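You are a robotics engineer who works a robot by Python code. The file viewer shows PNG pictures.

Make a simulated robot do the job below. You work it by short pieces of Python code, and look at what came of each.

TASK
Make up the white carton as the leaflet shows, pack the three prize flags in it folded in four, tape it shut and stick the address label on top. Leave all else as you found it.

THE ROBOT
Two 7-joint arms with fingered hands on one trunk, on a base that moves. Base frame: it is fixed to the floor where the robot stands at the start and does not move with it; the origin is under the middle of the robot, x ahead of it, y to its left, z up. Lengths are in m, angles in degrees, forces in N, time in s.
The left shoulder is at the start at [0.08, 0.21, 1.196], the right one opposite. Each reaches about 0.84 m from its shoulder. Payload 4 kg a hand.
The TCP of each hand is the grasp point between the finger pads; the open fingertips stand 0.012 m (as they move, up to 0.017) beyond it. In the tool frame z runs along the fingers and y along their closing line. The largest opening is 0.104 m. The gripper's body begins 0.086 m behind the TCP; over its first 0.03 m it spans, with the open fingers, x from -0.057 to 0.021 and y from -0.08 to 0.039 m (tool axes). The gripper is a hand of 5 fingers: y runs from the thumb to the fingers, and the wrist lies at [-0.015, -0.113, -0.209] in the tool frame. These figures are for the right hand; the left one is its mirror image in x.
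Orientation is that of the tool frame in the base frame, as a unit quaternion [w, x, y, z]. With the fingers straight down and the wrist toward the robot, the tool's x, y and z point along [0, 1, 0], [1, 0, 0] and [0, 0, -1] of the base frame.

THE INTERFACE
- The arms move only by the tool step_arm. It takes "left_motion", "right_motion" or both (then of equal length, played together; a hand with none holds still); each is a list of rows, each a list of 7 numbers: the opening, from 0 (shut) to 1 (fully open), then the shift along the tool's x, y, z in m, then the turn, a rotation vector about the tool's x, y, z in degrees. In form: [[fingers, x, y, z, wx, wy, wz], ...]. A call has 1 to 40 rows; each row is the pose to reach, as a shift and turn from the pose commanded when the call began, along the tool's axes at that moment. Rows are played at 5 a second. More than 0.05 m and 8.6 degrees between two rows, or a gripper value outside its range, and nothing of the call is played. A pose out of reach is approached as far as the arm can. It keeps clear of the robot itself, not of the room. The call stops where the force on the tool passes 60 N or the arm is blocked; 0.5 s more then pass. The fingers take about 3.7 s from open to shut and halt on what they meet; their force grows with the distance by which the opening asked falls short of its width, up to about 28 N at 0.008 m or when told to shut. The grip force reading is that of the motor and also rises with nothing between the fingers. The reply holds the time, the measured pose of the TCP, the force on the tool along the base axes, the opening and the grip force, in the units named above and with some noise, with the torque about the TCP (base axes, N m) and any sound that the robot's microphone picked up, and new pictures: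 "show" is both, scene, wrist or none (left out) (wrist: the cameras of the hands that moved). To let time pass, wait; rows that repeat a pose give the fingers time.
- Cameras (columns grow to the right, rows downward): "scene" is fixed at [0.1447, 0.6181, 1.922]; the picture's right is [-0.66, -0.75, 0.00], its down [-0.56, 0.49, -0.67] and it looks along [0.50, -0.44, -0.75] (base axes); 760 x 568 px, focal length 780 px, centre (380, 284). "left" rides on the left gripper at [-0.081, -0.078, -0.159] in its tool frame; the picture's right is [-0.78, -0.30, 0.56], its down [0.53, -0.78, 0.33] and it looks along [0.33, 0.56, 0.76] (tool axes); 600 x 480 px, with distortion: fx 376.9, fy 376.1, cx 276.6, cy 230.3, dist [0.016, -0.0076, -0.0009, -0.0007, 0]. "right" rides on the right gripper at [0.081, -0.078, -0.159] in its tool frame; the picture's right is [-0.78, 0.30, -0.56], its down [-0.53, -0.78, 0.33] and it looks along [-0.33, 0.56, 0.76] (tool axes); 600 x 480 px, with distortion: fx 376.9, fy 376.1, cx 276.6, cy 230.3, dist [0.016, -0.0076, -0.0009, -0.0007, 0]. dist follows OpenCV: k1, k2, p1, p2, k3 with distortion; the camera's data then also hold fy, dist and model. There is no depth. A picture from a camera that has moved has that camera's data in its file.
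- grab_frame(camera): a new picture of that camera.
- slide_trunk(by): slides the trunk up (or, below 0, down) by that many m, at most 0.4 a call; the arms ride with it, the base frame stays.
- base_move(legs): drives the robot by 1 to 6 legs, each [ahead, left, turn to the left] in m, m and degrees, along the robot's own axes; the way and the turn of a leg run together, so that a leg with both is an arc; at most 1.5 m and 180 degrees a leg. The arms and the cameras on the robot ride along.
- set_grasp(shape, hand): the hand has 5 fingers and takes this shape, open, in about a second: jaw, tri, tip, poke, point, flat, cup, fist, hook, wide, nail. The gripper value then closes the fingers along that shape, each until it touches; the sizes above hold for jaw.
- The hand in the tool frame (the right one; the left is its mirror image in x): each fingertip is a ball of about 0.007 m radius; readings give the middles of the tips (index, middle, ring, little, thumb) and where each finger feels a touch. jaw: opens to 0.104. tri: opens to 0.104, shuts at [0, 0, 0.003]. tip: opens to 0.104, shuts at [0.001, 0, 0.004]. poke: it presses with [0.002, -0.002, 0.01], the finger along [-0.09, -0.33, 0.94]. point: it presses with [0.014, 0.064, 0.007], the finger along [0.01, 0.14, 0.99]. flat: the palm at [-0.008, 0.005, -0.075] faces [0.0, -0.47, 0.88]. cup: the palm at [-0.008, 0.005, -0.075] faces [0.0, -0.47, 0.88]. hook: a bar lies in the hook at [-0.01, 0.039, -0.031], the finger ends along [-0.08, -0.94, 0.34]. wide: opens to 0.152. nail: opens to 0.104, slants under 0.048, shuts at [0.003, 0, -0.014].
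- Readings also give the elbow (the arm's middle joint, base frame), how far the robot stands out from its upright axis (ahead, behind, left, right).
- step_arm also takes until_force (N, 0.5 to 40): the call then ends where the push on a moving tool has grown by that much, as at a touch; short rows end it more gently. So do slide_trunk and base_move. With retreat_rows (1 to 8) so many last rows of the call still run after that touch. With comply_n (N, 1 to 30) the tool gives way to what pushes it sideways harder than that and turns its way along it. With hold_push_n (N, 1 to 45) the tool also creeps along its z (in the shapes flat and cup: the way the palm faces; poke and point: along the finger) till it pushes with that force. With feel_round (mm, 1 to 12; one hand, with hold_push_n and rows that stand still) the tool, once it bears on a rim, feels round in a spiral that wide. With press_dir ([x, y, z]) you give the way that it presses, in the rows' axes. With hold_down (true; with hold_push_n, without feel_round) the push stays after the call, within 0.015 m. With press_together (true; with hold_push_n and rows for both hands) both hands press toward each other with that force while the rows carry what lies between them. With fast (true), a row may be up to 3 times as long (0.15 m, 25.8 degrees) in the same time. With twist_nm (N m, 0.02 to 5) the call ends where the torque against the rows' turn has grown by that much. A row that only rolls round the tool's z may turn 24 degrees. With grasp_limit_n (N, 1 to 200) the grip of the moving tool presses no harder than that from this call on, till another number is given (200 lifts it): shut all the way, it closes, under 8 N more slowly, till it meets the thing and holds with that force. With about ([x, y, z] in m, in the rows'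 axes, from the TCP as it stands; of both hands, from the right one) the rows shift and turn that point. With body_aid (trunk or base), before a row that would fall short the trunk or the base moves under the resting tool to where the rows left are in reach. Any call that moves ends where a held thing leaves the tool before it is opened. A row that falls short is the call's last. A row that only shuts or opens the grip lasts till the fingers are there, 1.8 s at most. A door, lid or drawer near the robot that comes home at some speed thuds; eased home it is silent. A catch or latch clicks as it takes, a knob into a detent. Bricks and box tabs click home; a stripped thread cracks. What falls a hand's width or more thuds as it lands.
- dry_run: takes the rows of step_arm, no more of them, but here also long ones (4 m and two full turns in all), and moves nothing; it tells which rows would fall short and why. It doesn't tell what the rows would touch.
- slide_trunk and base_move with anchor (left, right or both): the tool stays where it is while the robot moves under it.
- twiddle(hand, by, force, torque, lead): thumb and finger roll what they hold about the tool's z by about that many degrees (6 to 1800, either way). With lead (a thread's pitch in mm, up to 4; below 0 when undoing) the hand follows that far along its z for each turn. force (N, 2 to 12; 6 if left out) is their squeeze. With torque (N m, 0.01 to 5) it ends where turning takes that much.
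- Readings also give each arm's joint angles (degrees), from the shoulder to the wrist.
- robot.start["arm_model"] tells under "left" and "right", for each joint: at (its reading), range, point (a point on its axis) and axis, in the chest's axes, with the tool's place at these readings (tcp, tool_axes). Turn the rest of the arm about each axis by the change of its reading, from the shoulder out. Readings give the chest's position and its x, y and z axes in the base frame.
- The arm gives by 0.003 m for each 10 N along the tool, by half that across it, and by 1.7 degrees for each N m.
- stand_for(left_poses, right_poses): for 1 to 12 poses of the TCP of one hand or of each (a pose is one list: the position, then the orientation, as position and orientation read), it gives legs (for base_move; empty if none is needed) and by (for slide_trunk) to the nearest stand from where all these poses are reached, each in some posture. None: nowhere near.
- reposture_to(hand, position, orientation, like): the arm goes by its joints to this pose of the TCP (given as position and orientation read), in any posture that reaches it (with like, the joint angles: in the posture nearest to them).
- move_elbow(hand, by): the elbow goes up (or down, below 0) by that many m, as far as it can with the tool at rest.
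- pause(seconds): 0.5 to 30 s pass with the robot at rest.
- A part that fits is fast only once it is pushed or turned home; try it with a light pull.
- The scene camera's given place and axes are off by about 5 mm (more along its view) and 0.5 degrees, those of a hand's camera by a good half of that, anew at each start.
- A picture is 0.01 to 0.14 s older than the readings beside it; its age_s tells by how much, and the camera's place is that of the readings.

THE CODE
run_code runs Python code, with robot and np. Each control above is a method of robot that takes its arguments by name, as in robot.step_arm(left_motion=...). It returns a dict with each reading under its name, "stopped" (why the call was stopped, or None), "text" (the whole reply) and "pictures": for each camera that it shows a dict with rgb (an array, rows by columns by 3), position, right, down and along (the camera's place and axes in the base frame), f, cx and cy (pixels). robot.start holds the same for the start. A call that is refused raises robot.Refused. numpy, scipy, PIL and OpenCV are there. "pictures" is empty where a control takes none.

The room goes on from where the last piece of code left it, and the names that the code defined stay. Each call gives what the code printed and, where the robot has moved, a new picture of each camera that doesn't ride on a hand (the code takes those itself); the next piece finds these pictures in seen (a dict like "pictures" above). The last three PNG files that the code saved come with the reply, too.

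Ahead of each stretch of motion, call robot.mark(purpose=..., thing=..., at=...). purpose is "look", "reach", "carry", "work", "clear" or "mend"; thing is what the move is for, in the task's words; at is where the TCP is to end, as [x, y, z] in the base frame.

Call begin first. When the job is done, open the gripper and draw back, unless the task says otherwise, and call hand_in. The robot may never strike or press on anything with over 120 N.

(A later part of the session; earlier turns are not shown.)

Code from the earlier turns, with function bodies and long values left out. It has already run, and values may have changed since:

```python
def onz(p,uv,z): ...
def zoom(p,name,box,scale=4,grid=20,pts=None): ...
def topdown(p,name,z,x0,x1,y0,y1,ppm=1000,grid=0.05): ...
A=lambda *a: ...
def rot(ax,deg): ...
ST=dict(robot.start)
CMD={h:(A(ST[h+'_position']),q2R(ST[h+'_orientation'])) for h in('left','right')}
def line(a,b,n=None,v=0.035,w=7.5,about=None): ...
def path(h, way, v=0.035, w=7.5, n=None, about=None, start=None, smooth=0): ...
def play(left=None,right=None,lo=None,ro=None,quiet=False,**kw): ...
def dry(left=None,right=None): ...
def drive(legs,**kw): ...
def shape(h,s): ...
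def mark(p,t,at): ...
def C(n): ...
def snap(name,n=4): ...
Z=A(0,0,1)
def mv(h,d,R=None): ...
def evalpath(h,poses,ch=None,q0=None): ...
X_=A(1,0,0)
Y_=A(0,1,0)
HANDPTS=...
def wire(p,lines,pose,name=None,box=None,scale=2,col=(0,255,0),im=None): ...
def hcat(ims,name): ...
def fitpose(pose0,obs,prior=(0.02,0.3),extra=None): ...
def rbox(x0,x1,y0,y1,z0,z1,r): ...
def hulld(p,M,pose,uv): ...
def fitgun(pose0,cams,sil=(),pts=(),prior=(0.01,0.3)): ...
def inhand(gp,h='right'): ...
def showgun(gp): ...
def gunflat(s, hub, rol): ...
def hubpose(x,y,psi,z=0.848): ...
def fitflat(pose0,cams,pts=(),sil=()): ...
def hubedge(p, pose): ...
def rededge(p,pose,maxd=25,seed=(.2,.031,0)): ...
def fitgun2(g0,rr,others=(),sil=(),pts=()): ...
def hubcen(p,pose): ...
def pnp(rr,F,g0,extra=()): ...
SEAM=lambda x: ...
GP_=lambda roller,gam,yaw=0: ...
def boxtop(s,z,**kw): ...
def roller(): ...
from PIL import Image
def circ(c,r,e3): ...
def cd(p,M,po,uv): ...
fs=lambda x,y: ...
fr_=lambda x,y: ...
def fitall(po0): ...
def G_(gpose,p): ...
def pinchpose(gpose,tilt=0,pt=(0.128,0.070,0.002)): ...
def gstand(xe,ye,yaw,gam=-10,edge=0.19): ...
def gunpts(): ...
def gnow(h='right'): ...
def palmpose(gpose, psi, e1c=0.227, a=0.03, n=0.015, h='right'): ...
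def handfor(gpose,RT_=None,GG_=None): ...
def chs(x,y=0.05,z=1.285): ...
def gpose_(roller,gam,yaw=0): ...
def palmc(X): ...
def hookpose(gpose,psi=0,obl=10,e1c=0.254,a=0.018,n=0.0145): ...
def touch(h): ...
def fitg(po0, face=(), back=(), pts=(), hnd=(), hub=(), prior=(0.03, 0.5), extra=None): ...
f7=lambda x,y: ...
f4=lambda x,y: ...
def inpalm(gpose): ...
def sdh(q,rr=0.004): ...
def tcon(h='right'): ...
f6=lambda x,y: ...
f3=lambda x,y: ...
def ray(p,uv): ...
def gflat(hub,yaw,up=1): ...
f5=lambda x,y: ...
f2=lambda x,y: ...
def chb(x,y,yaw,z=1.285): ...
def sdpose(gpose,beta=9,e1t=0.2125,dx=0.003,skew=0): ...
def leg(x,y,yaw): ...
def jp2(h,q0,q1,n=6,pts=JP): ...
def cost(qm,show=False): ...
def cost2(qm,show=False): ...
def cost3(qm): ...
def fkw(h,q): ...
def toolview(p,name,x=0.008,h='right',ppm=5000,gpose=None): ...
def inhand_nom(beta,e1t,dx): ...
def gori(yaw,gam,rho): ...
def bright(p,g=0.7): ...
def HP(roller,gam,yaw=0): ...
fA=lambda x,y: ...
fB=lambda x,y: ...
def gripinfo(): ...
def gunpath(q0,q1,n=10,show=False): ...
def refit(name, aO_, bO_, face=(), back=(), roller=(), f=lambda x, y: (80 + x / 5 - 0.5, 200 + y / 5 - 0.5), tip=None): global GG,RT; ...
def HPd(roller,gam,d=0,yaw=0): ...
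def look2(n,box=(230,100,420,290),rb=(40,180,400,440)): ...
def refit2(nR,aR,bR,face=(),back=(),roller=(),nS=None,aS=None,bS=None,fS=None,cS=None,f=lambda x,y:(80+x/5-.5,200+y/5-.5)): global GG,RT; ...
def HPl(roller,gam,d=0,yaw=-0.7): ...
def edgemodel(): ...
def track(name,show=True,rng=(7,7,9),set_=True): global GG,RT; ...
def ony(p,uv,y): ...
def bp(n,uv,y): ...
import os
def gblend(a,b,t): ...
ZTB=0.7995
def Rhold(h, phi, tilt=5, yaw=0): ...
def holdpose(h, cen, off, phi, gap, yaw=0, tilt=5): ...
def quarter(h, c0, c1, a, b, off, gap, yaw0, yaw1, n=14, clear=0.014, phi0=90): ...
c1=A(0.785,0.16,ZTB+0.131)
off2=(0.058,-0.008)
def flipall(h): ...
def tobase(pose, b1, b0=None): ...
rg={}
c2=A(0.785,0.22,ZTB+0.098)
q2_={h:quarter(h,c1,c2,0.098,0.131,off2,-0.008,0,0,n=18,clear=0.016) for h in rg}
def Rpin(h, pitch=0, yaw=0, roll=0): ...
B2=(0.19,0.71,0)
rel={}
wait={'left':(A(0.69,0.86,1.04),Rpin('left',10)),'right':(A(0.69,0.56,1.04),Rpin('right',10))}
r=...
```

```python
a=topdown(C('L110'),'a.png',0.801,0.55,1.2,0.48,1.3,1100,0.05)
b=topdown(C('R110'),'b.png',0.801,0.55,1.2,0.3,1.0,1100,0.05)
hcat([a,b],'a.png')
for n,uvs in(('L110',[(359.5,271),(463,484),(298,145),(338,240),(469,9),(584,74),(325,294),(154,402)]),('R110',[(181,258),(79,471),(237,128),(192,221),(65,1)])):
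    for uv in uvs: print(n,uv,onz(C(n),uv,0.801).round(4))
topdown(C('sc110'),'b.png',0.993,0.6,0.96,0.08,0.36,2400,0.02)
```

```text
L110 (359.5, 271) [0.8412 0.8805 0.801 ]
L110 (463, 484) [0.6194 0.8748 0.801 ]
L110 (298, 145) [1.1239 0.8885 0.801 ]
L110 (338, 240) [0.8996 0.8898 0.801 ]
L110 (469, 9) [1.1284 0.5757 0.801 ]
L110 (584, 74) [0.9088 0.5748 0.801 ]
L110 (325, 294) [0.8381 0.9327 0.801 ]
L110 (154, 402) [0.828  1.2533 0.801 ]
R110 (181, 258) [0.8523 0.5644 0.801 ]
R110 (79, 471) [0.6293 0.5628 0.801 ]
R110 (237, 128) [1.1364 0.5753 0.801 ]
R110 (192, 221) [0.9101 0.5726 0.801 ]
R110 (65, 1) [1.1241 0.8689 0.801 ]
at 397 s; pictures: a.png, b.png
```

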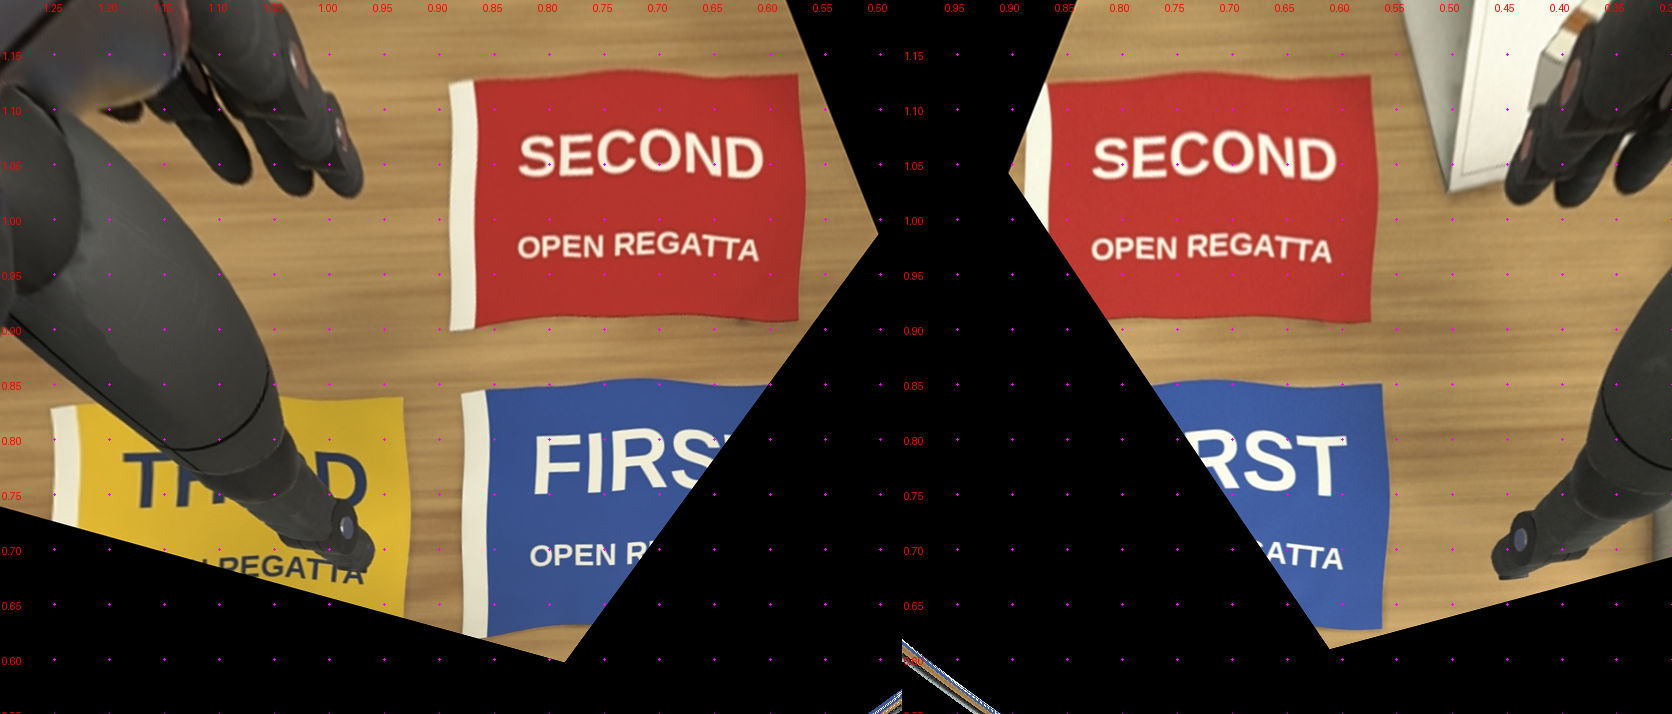

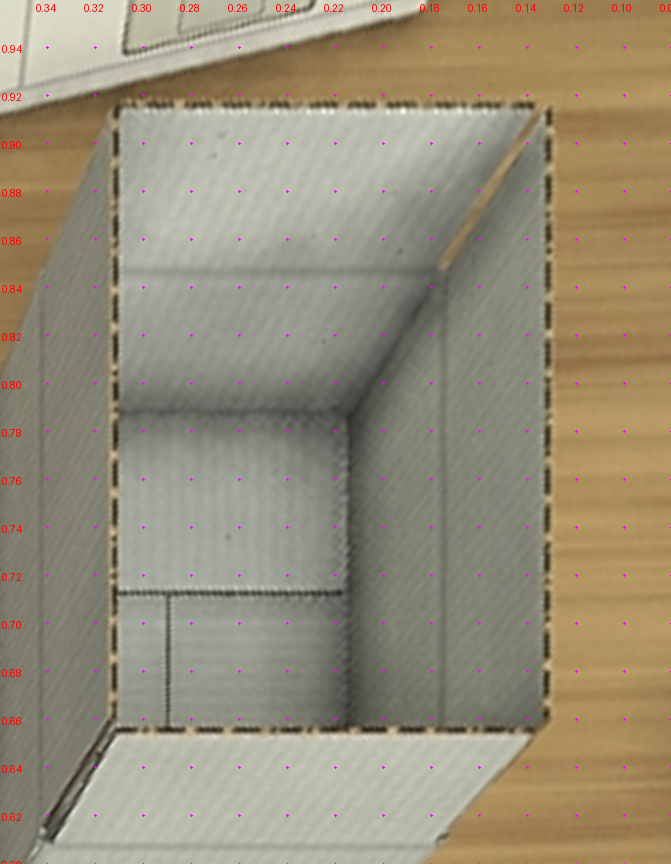

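```python
FL={'blue':dict(NR=A(0.629,0.563),NL=A(0.619,0.877),FR=A(0.852,0.564),FL=A(0.841,0.880)),
    'red':dict(NR=A(0.909,0.573),NL=A(0.900,0.890),FR=A(1.132,0.574),FL=A(1.124,0.889))}
f=FL['blue']
pk={'left':A(f['NL'][0]+0.036,f['NL'][1]-0.024),'right':A(f['NR'][0]+0.035,f['NR'][1]+0.024)}
ps={h:path(h,[(A(pk[h][0],pk[h][1],0.832),Rpin(h,0,1.5))],v=0.028) for h in pk}
n=max(map(len,ps.values()));ps={h:path(h,[(A(pk[h][0],pk[h][1],0.832),Rpin(h,0,1.5))],n=n) for h in pk}
for h in ps:
    mm,ee,els,qs=evalpath(h,ps[h][::2]+[ps[h][-1]]);print(h,mm,ee,qs[-1].round(0))
r=dry(ps['left'],ps['right'])
mark('reach','blue flag (near corners)',ps['right'][-1][0])
r=play(ps['left']+[ps['left'][-1]]*2,ps['right']+[ps['right'][-1]]*2,lo=0.36,ro=0.36)
print(ST['left_fingertips'],ST['right_fingertips'])
snap('L111');snap('R111')
hcat([Image.fromarray(C('L111')['rgb']),Image.fromarray(C('R111')['rgb'])],'a.png')
```

```text
left 22.05392352403601 7.839399061657382e-06 [ 64.  14. -87. 102.  -3. -70.  29.]
right 20.95890733618988 3.815407178984006e-06 [ 40.   7. -58. 100.  -5. -68.  18.]
every row is in reach
left fingertips at the last pose, as now bent (base frame): [[0.714, 0.847, 0.829], [0.714, 0.864, 0.829], [0.713, 0.881, 0.832], [0.711, 0.896, 0.851], [0.596, 0.85, 0.831]]
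right fingertips at the last pose, as now bent (base frame): [[0.722, 0.593, 0.828], [0.723, 0.576, 0.827], [0.724, 0.559, 0.831], [0.722, 0.544, 0.85], [0.605, 0.584, 0.83]]
t 401.7 stopped: None
  l P [0.6556 0.8514 0.832 ] err [ 0.6 -1.6  0. ] 0.3deg F [1.0, -1.1, 1.2] T [0.19, 0.32, -0.02] open 0.036 gf 0.1 q [65, 10, -85, 102, -4, -69, 25]
  r P [0.6643 0.585  0.8318] err [ 0.3 -2.  -0.2] 0.4deg F [-0.9, -1.2, 1.1] T [0.01, -0.06, 0.05] open 0.0386 gf 0.1 q [39, 6, -56, 100, -5, -68, 17]
  | left_mean force: [0.55, -1.44, 0.88]
  | right_mean force: [-1.3, -0.51, 1.48]
  | left joints allow a turn about the tool's z of: [210.0, -80.0]
  | right joints allow a turn about the tool's z of: [80.0, -210.0]
  | stops so far: 1, the hardest at 62 N
[[-0.0059, 0.0261, 0.003], [0.0114, 0.0264, 0.0042], [0.0276, 0.0259, -0.0002], [0.043, 0.028, -0.0119], [0.0001, -0.0269, 0.0027]] [[0.005, 0.0262, 0.0045], [-0.0107, 0.0261, 0.004], [-0.0274, 0.0256, -0.0003], [-0.0431, 0.0282, -0.012], [-0.0003, -0.026, 0.0027]]
at 402 s; pictures: scene, a.png
```

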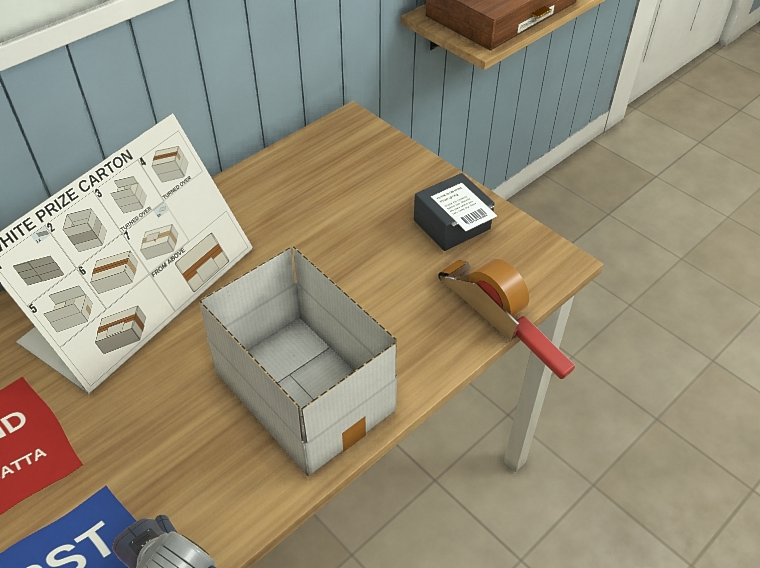

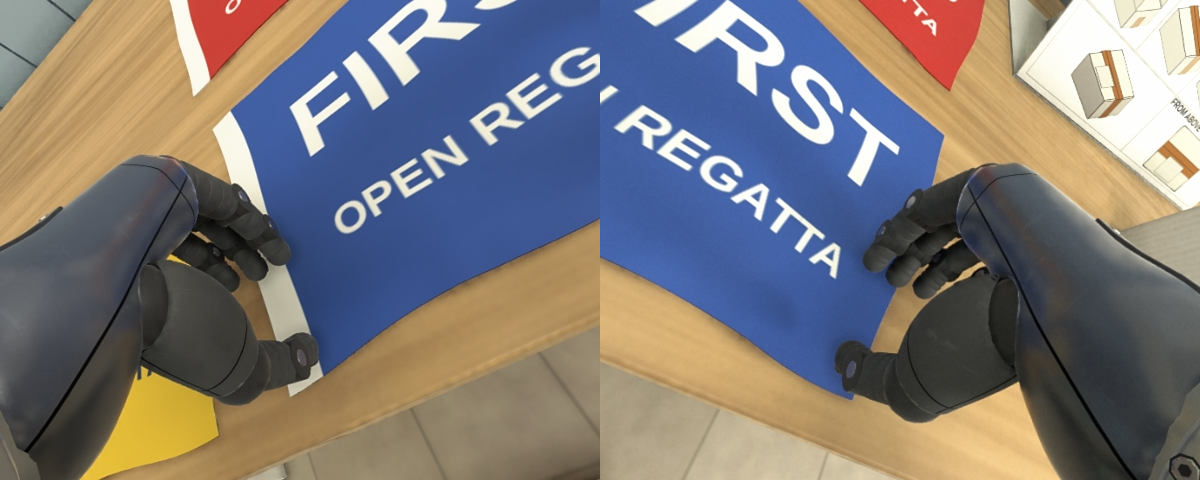

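```python
dn={h:line(CMD[h],(A(pk[h][0],pk[h][1]+0.0015,0.8135),CMD[h][1]),n=2) for h in pk}
r=play(dn['left'],dn['right'],lo=0.36,ro=0.36)
mark('work','blue flag (pinch up the corners)',dn['right'][-1][0])
r=play([CMD['left']]*5,[CMD['right']]*5,lo=[0.36,0.36,0.36,0,0],ro=[0.36,0.36,0.36,0,0],hold_push_n=5)
print(ST['left_fingertips'],ST['right_fingertips'])
snap('L112');snap('R112')
hcat([Image.fromarray(C('L112')['rgb']).crop((150,150,450,450)).resize((750,750),Image.BICUBIC),Image.fromarray(C('R112')['rgb']).crop((110,150,410,450)).resize((750,750),Image.BICUBIC)],'a.png')
```

```text
t 402.6 stopped: None
  l P [0.6553 0.8539 0.8133] err [ 0.3 -0.6 -0.2] 0.2deg F [0.6, -2.0, 1.3] T [0.21, 0.18, -0.01] open 0.036 gf 0.0 q [72, 6, -89, 100, -6, -65, 22]
  r P [0.6641 0.5865 0.8131] err [ 0.1 -2.  -0.4] 0.3deg F [-1.0, -1.2, 1.3] T [-0.03, -0.11, 0.15] open 0.0386 gf 0.0 q [39, 4, -56, 97, -6, -64, 17]
  | left joints allow a turn about the tool's z of: [210.0, -90.0]
  | right joints allow a turn about the tool's z of: [90.0, -200.0]
  | stops so far: 1, the hardest at 62 N
t 405.7 stopped: None
  l P [0.6543 0.8527 0.8123] err [-0.7 -1.8 -1.2] 0.3deg F [1.2, -3.2, 4.4] T [0.32, 0.09, 0.19] open 0.0 gf 28.8 q [73, 6, -90, 99, -6, -64, 22]
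  r P [0.6635 0.5868 0.8141] err [-0.5 -1.7  0.6] 0.4deg F [-0.5, 0.1, 4.5] T [0.0, 0.2, 0.06] open 0.0 gf 28.1 q [39, 4, -56, 97, -6, -64, 17]
  | left_mean force: [0.6, -2.52, 4.48]
  | right_mean force: [-0.43, -0.57, 4.99]
  | left joints allow a turn about the tool's z of: [210.0, -90.0]
  | right joints allow a turn about the tool's z of: [90.0, -200.0]
  | stops so far: 1, the hardest at 62 N
[[-0.0067, 0.002, 0.0041], [0.0072, 0.0027, 0.0038], [0.0279, -0.001, -0.0003], [0.0434, 0.001, -0.0122], [-0.0001, -0.0101, 0.0035]] [[0.0067, 0.0026, 0.0043], [-0.0112, 0.0002, 0.0037], [-0.0287, -0.0004, 0.0006], [-0.043, 0.0019, -0.012], [0.0005, -0.0101, 0.0033]]
at 406 s; pictures: scene, a.png
```

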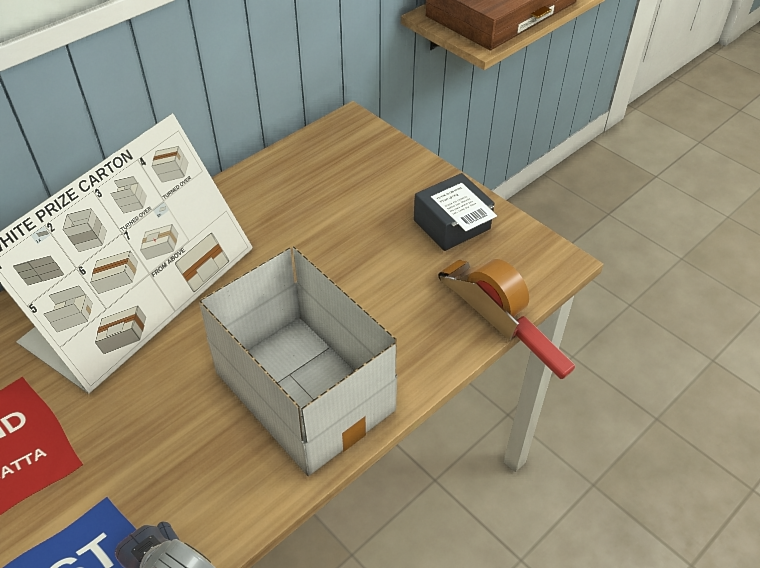

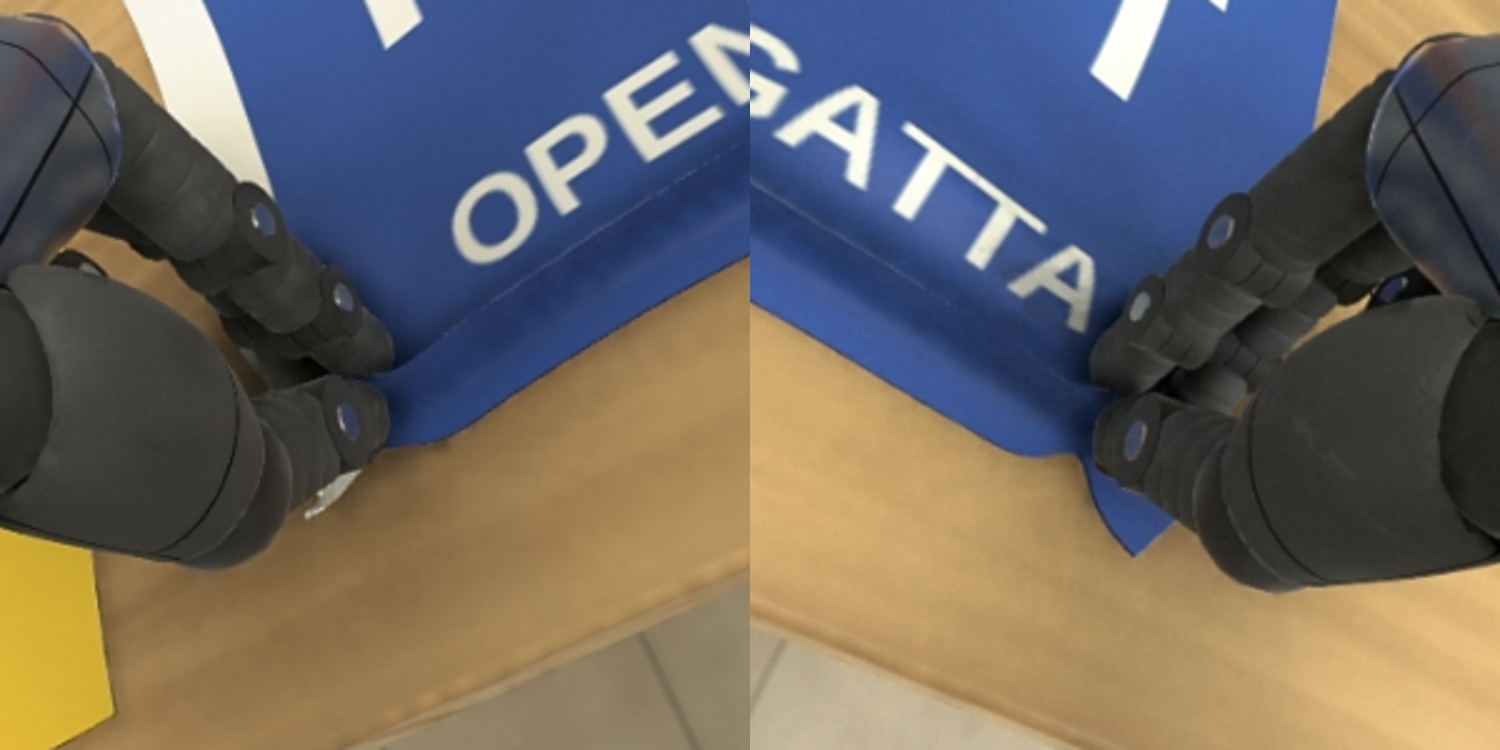

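```python
def tdv(names,out='a.png',box=(0.58,0.95,0.5,0.95),ppm=1800,z=0.802):
    hcat([topdown(C(n),'t.png',z,*box,ppm,0.05) for n in names],out)
tdv(['L112','R112'],'b.png')
up={h:path(h,[mv(h,(0.008,0,0.025)),mv(h,(0.055,0,0.07))],n=5,smooth=0.5) for h in pk}
mark('work','blue flag (first fold)',up['right'][-1][0])
r=play(up['left'],up['right'],lo=0,ro=0)
snap('L113');snap('R113');snap('sc113')
hcat([Image.fromarray(C('L113')['rgb']).resize((900,720),Image.BICUBIC),Image.fromarray(C('R113')['rgb']).resize((900,720),Image.BICUBIC)],'a.png')
```

```text
t 407.2 stopped: None
  l P [0.7105 0.853  0.8804] err [ 1.2  0.3 -1.9] 0.2deg F [0.6, -4.2, 1.7] T [0.4, 0.14, 0.04] open 0.0 gf 27.8 q [41, 29, -68, 98, 7, -76, 34]
  r P [0.719  0.5873 0.8825] err [ 0.5  0.5 -1.6] 0.2deg F [-0.8, 2.7, -1.0] T [-0.27, -0.1, -0.22] open 0.0 gf 28.0 q [28, 25, -52, 95, 4, -76, 26]
  | left joints allow a turn about the tool's z of: [200.0, -70.0]
  | right joints allow a turn about the tool's z of: [80.0, -190.0]
  | stops so far: 1, the hardest at 62 N
at 407 s; pictures: scene, t.png, b.png, a.png
```

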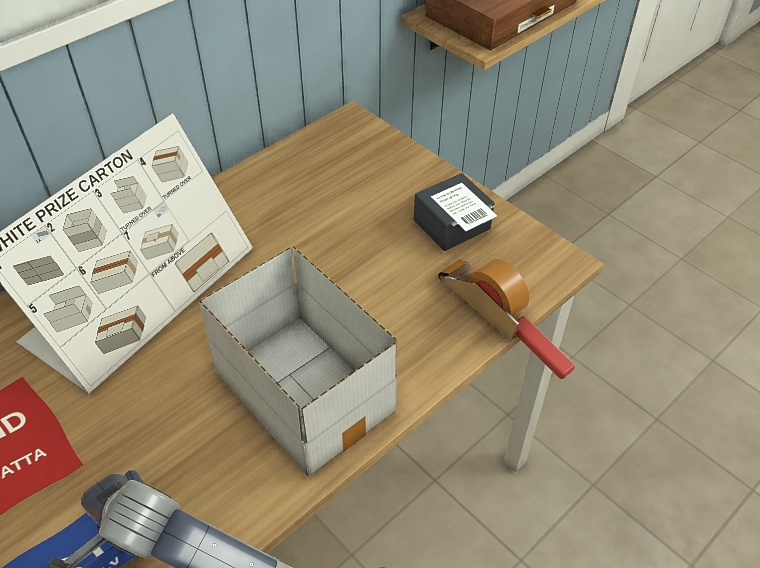

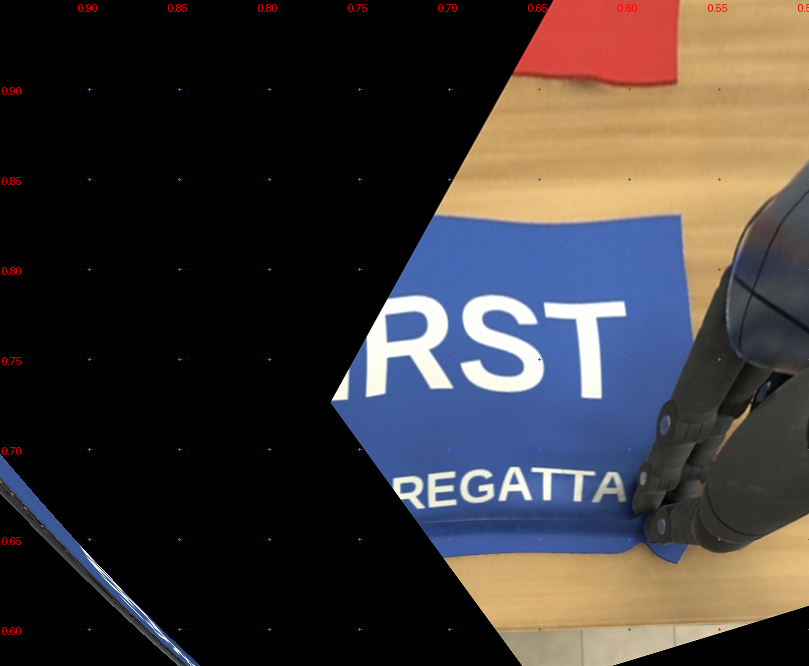

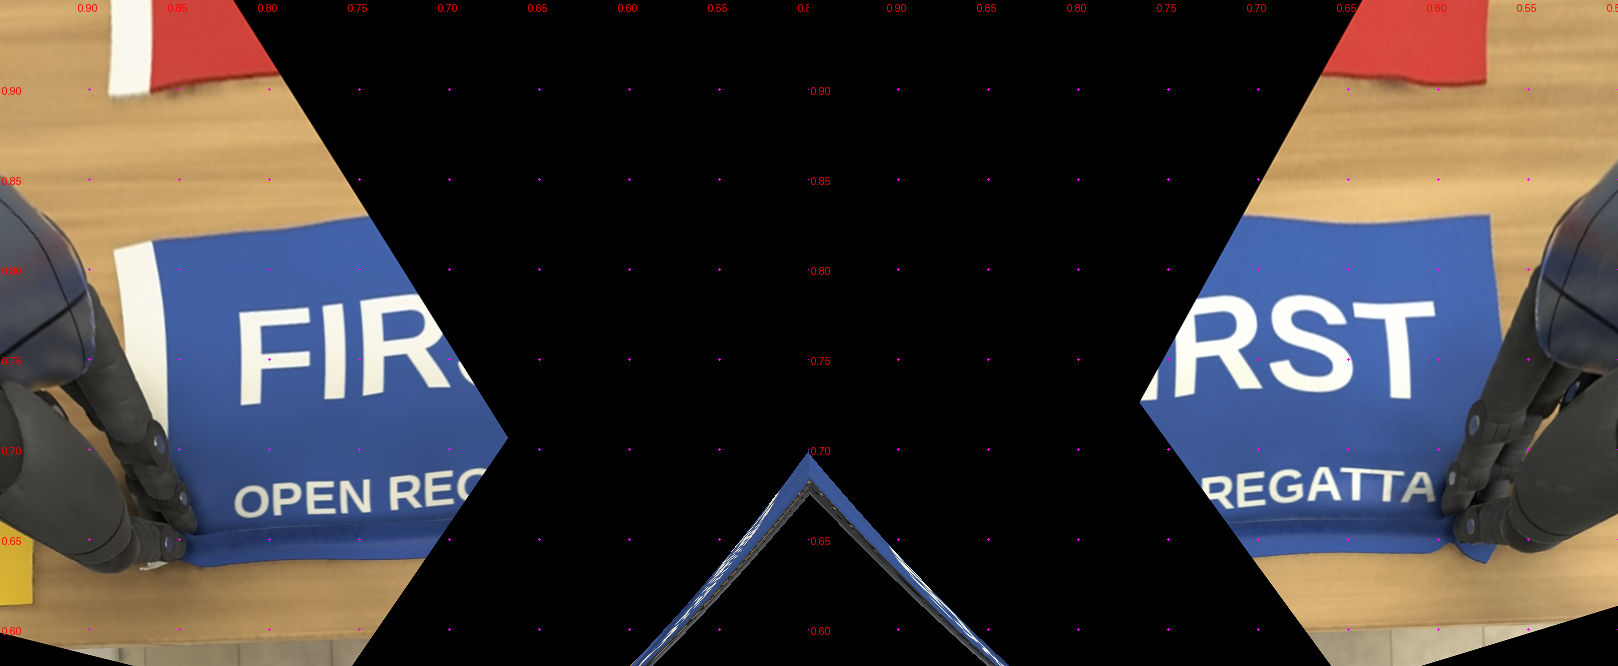

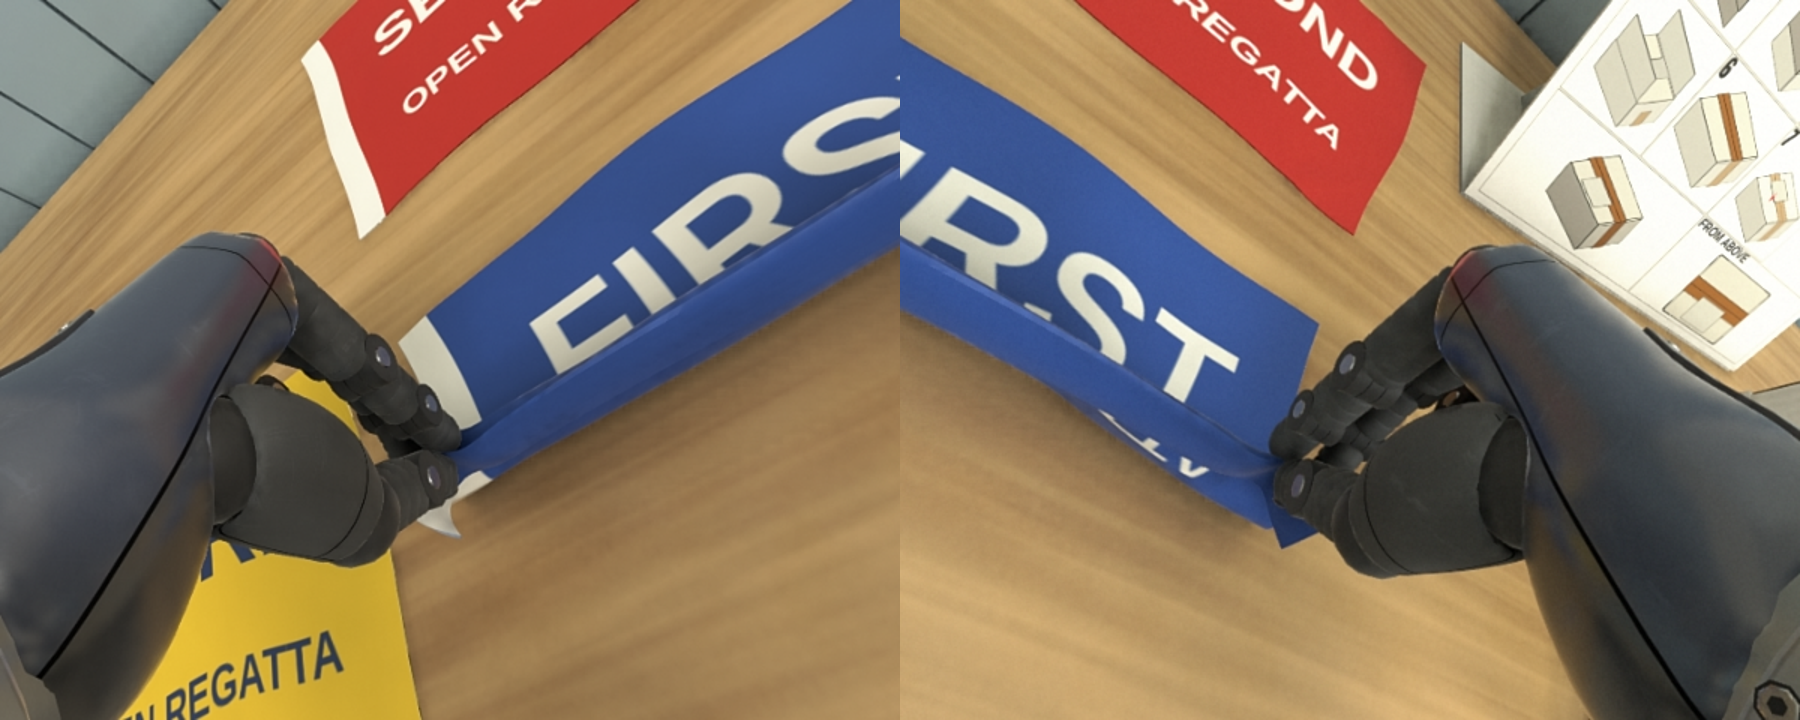

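```python
pl={'left':A(0.771,0.857,0.823),'right':A(0.790,0.592,0.823)}
dn={h:path(h,[((CMD[h][0]+pl[h])/2+A(0.012,0,0.012),CMD[h][1]),(pl[h],CMD[h][1])],n=5,smooth=0.5) for h in pk}
of={h:[dn[h][-1]]*1+[(pl[h]+A(dx,0,dz),CMD[h][1]) for dx,dz in((0.012,0.004),(0.028,0.014),(0.035,0.035),(0.025,0.06),(0.0,0.085))] for h in pk}
o=[0]*5+[0.2]+[0.25]*5
r=dry(dn['left']+of['left'],dn['right']+of['right'])
r=play(dn['left']+of['left'],dn['right']+of['right'],lo=o,ro=o)
snap('L114');snap('R114');snap('sc114')
tdv(['L114','R114'],'b.png')
hcat([Image.fromarray(C('L114')['rgb']).resize((900,720),Image.BICUBIC),Image.fromarray(C('R114')['rgb']).resize((900,720),Image.BICUBIC)],'a.png')
```

```text
every row is in reach
left fingertips at the last pose, as now bent (base frame): [[0.774, 0.85, 0.902], [0.775, 0.864, 0.902], [0.77, 0.885, 0.906], [0.772, 0.9, 0.918], [0.762, 0.856, 0.903]]
right fingertips at the last pose, as now bent (base frame): [[0.793, 0.599, 0.901], [0.79, 0.581, 0.901], [0.791, 0.564, 0.905], [0.793, 0.549, 0.917], [0.782, 0.592, 0.902]]
t 411.4 stopped: None
  l P [0.7717 0.8566 0.9063] err [ 0.7 -0.4 -1.7] 0.2deg F [1.0, -1.6, 0.5] T [0.16, 0.07, 0.19] open 0.0255 gf 0.1 q [32, 42, -62, 86, 16, -75, 35]
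  r P [0.7899 0.5917 0.9058] err [-0.1 -0.3 -2.2] 0.2deg F [0.0, -1.1, -0.1] T [0.15, -0.14, 0.04] open 0.0261 gf 0.0 q [20, 39, -48, 81, 12, -74, 28]
  | left joints allow a turn about the tool's z of: [130.0, -130.0]
  | right joints allow a turn about the tool's z of: [110.0, -110.0]
  | stops so far: 1, the hardest at 62 N
at 411 s; pictures: scene, t.png, b.png, a.png
```

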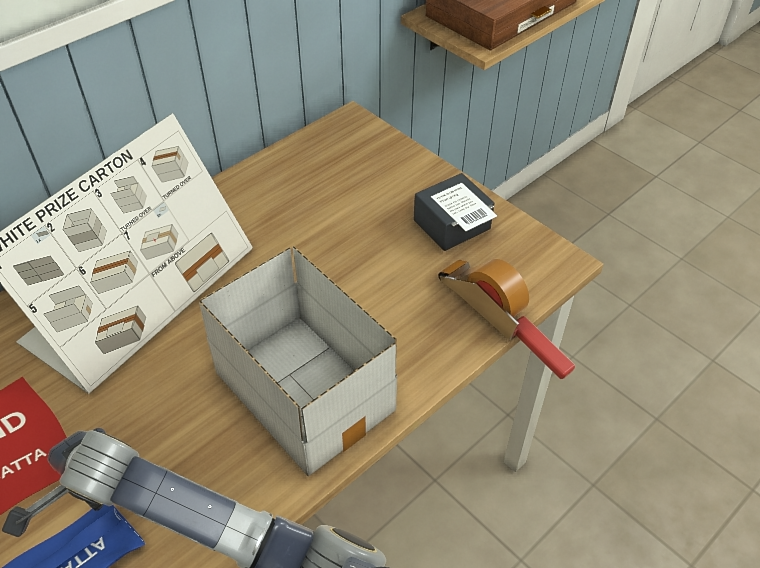

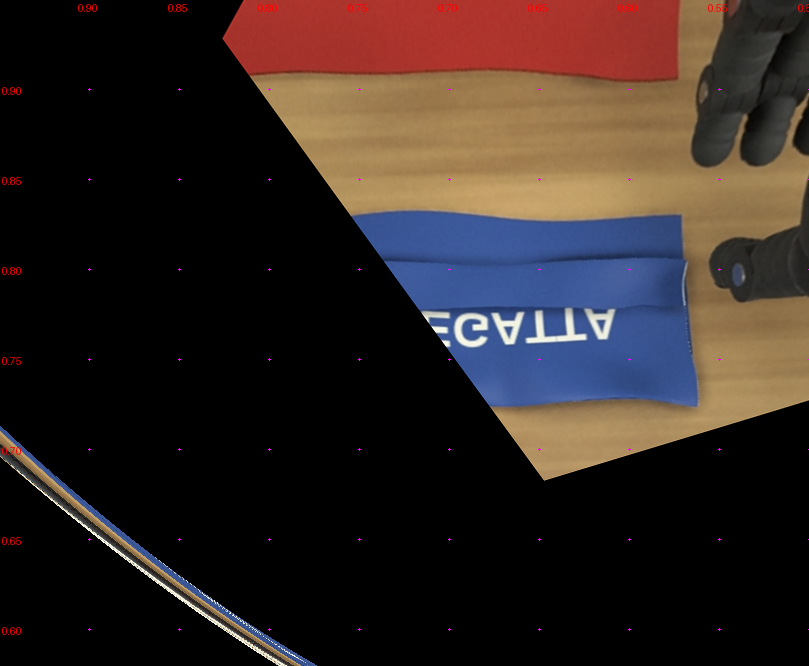

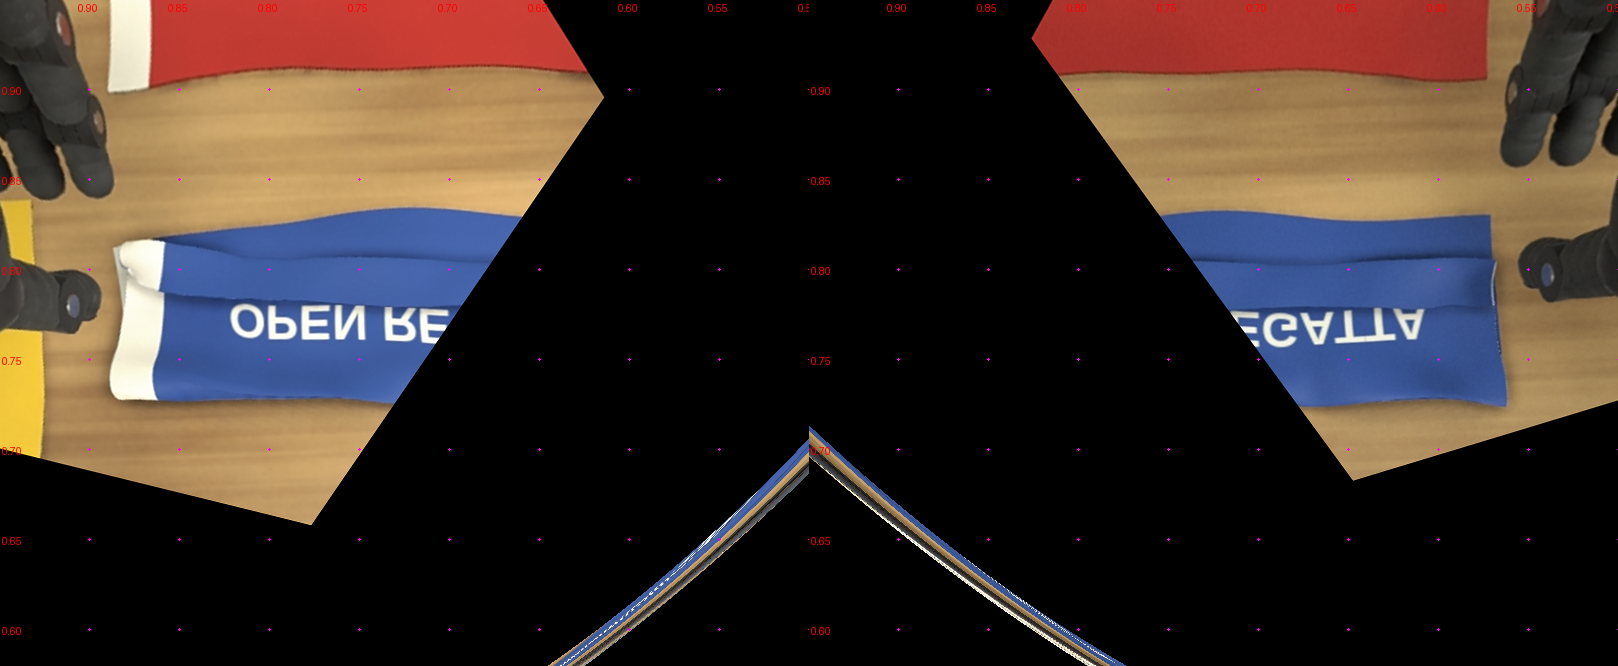

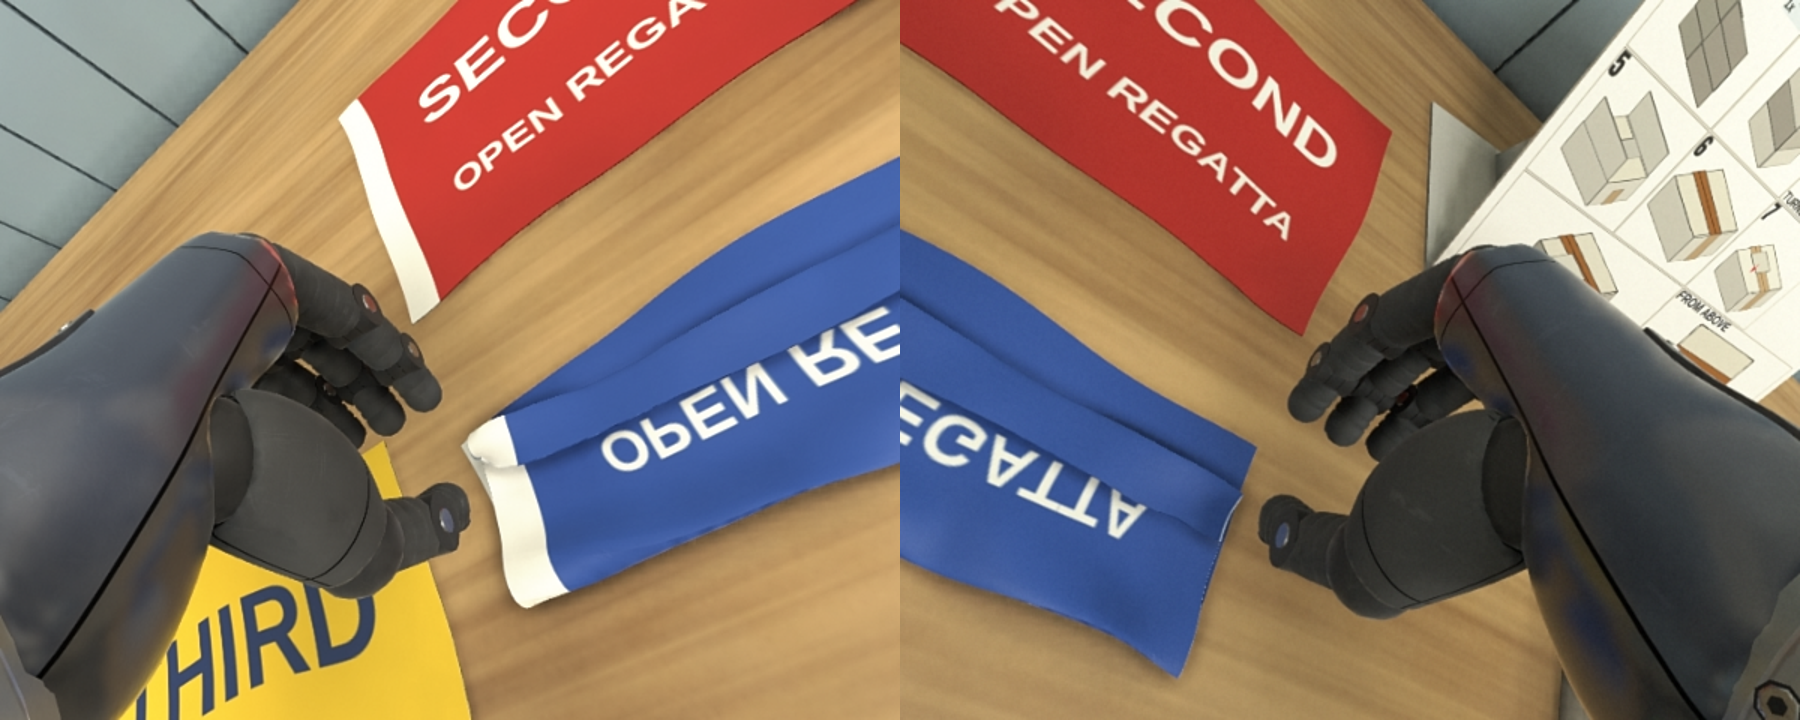

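```python
st={'left':A(0.794-0.02,0.845),'right':A(0.786-0.02,0.605)}
dn={h:path(h,[(A(*st[h],0.835),CMD[h][1]),(A(*st[h],0.8145),CMD[h][1])],n=4) for h in pk}
mark('mend','blue flag (smooth out the turned hem)',dn['right'][-1][0])
r=play(dn['left'],dn['right'],lo=0.25,ro=0.25,quiet=True)
os_=np.linspace(0.25,0.88,11)
sm={h:[(CMD[h][0]+A((o-0.25)*0.052,0,0),CMD[h][1]) for o in os_] for h in pk}
r=play(sm['left'],sm['right'],lo=list(os_),ro=list(os_),hold_push_n=3)
snap('L115');snap('R115')
tdv(['L115','R115'],'b.png')
hcat([Image.fromarray(C('L115')['rgb']).resize((900,720),Image.BICUBIC),Image.fromarray(C('R115')['rgb']).resize((900,720),Image.BICUBIC)],'a.png')
os.remove('t.png')
```

```text
t 415.4 stopped: None
  l P [0.806  0.8443 0.8126] err [-0.8 -0.7 -1.9] 0.3deg F [1.3, -1.5, 2.1] T [0.06, 0.27, -0.01] open 0.0916 gf 0.1 q [25, 40, -62, 66, 13, -57, 38]
  r P [0.7976 0.6053 0.8131] err [-1.2  0.3 -1.4] 0.4deg F [-3.2, -1.5, 4.7] T [-0.15, -0.5, 0.0] open 0.0928 gf 0.0 q [17, 35, -50, 67, 7, -58, 31]
  | left joints allow a turn about the tool's z of: [90.0, -90.0]
  | right joints allow a turn about the tool's z of: [90.0, -90.0]
  | stops so far: 1, the hardest at 62 N
at 416 s; pictures: scene, b.png, a.png
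```

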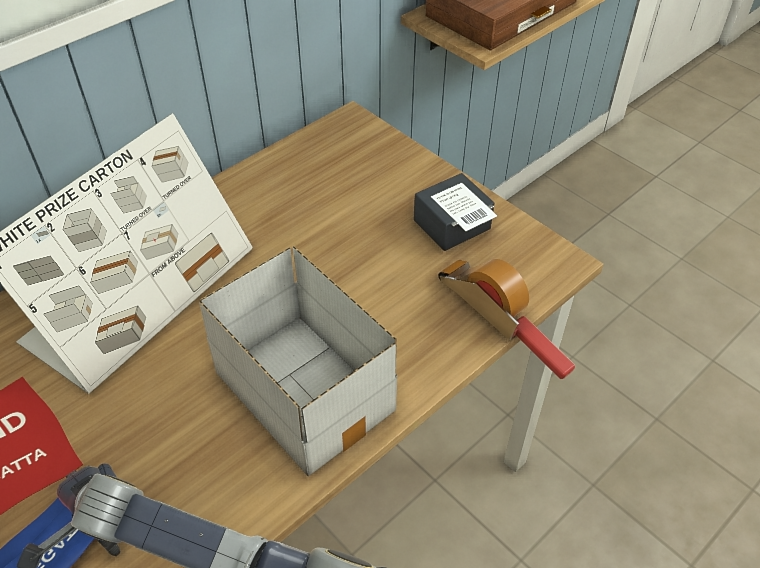

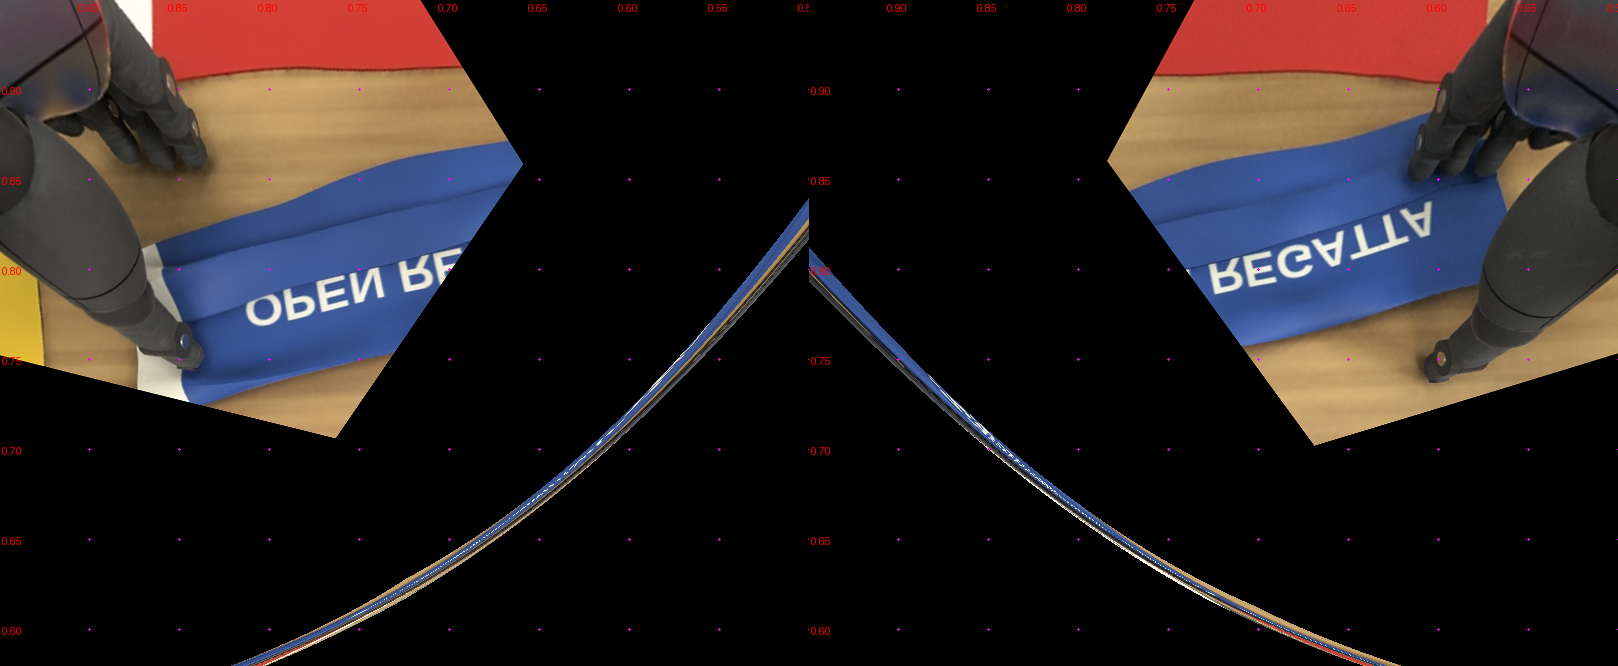

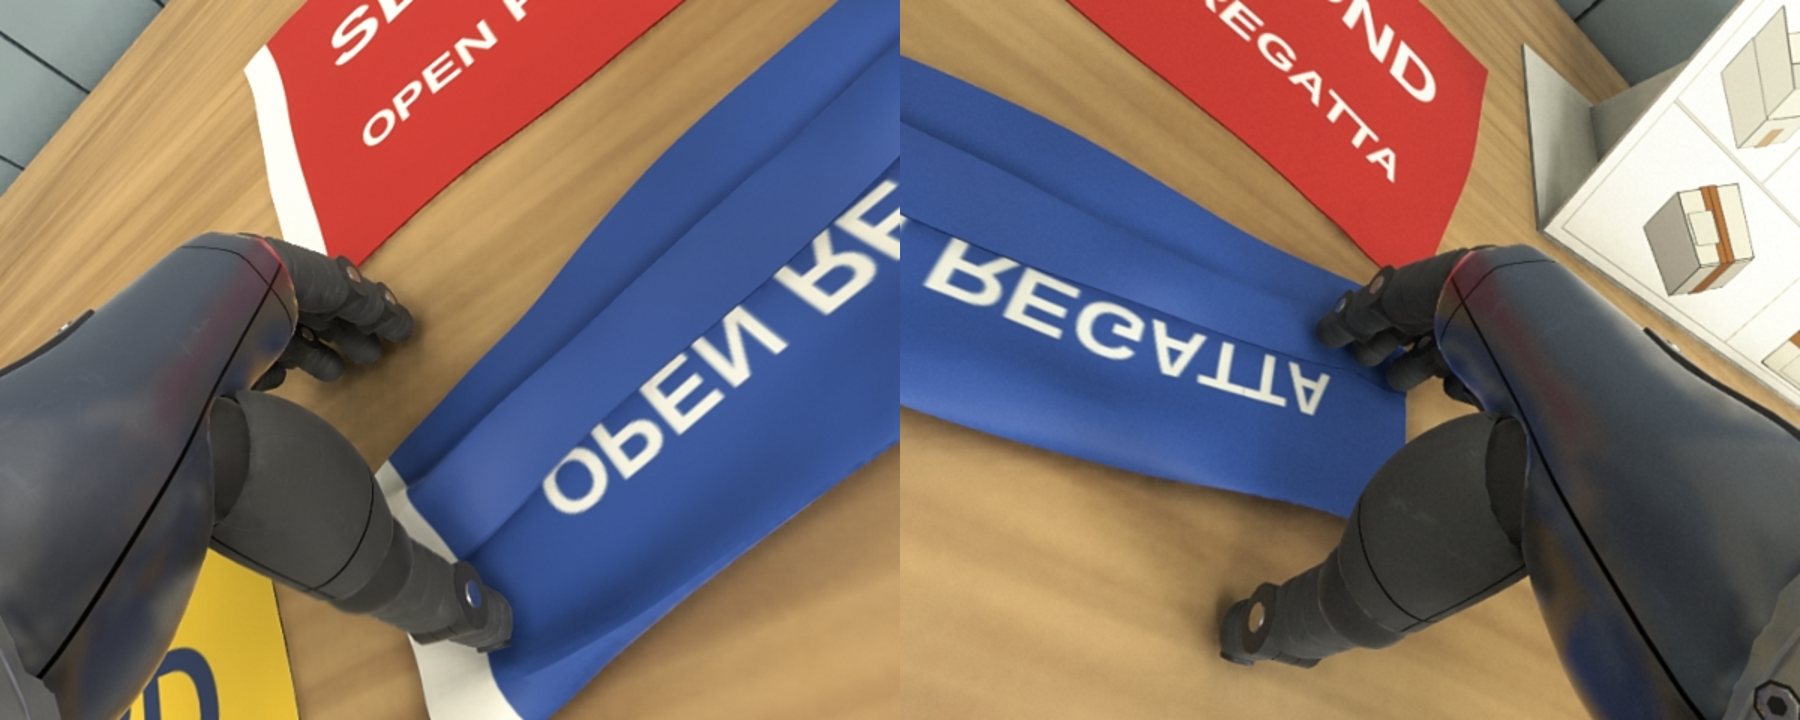

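```python
def tdv(names,out='a.png',box=(0.58,0.95,0.5,0.95),ppm=1800,z=0.802):
    hcat([topdown(C(n),'/tmp/t.png',z,*box,ppm,0.05) for n in names],out)
def both(n,out='a.png',k=1.5):
    hcat([Image.fromarray(C(s+str(n))['rgb']).resize((int(600*k),int(480*k)),Image.BICUBIC) for s in 'LR'],out)
pk={'left':A(0.729+0.012,0.846),'right':A(0.789+0.012,0.590)}
ps={h:path(h,[mv(h,(0,0,0.022)),(A(*pk[h],0.836),Rpin(h,0,12))],n=6,smooth=0.4) for h in pk}
mark('mend','blue flag (lift by the fold to drop the hem)',ps['right'][-1][0])
o=[0.88]+[0.29]*5
r=play(ps['left'],ps['right'],lo=o,ro=o)
snap('L116');snap('R116');tdv(['L116','R116'],'b.png',box=(0.66,0.92,0.52,0.92),ppm=2300)
```

```text
t 418.2 stopped: None
  l P [0.7428 0.8467 0.8346] err [ 1.8  0.7 -1.4] 0.3deg F [0.6, -0.8, 1.2] T [0.12, 0.15, -0.09] open 0.0304 gf 0.0 q [31, 31, -65, 84, 0, -72, 49]
  r P [0.8021 0.5896 0.8335] err [ 1.1 -0.4 -2.5] 0.7deg F [-0.7, -0.6, -0.1] T [-0.13, 0.07, 0.0] open 0.0307 gf 0.0 q [22, 37, -50, 68, 20, -58, 14]
  | left joints allow a turn about the tool's z of: [150.0, -120.0]
  | right joints allow a turn about the tool's z of: [100.0, -80.0]
  | stops so far: 1, the hardest at 62 N
at 418 s; pictures: scene, t.png, b.png
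```

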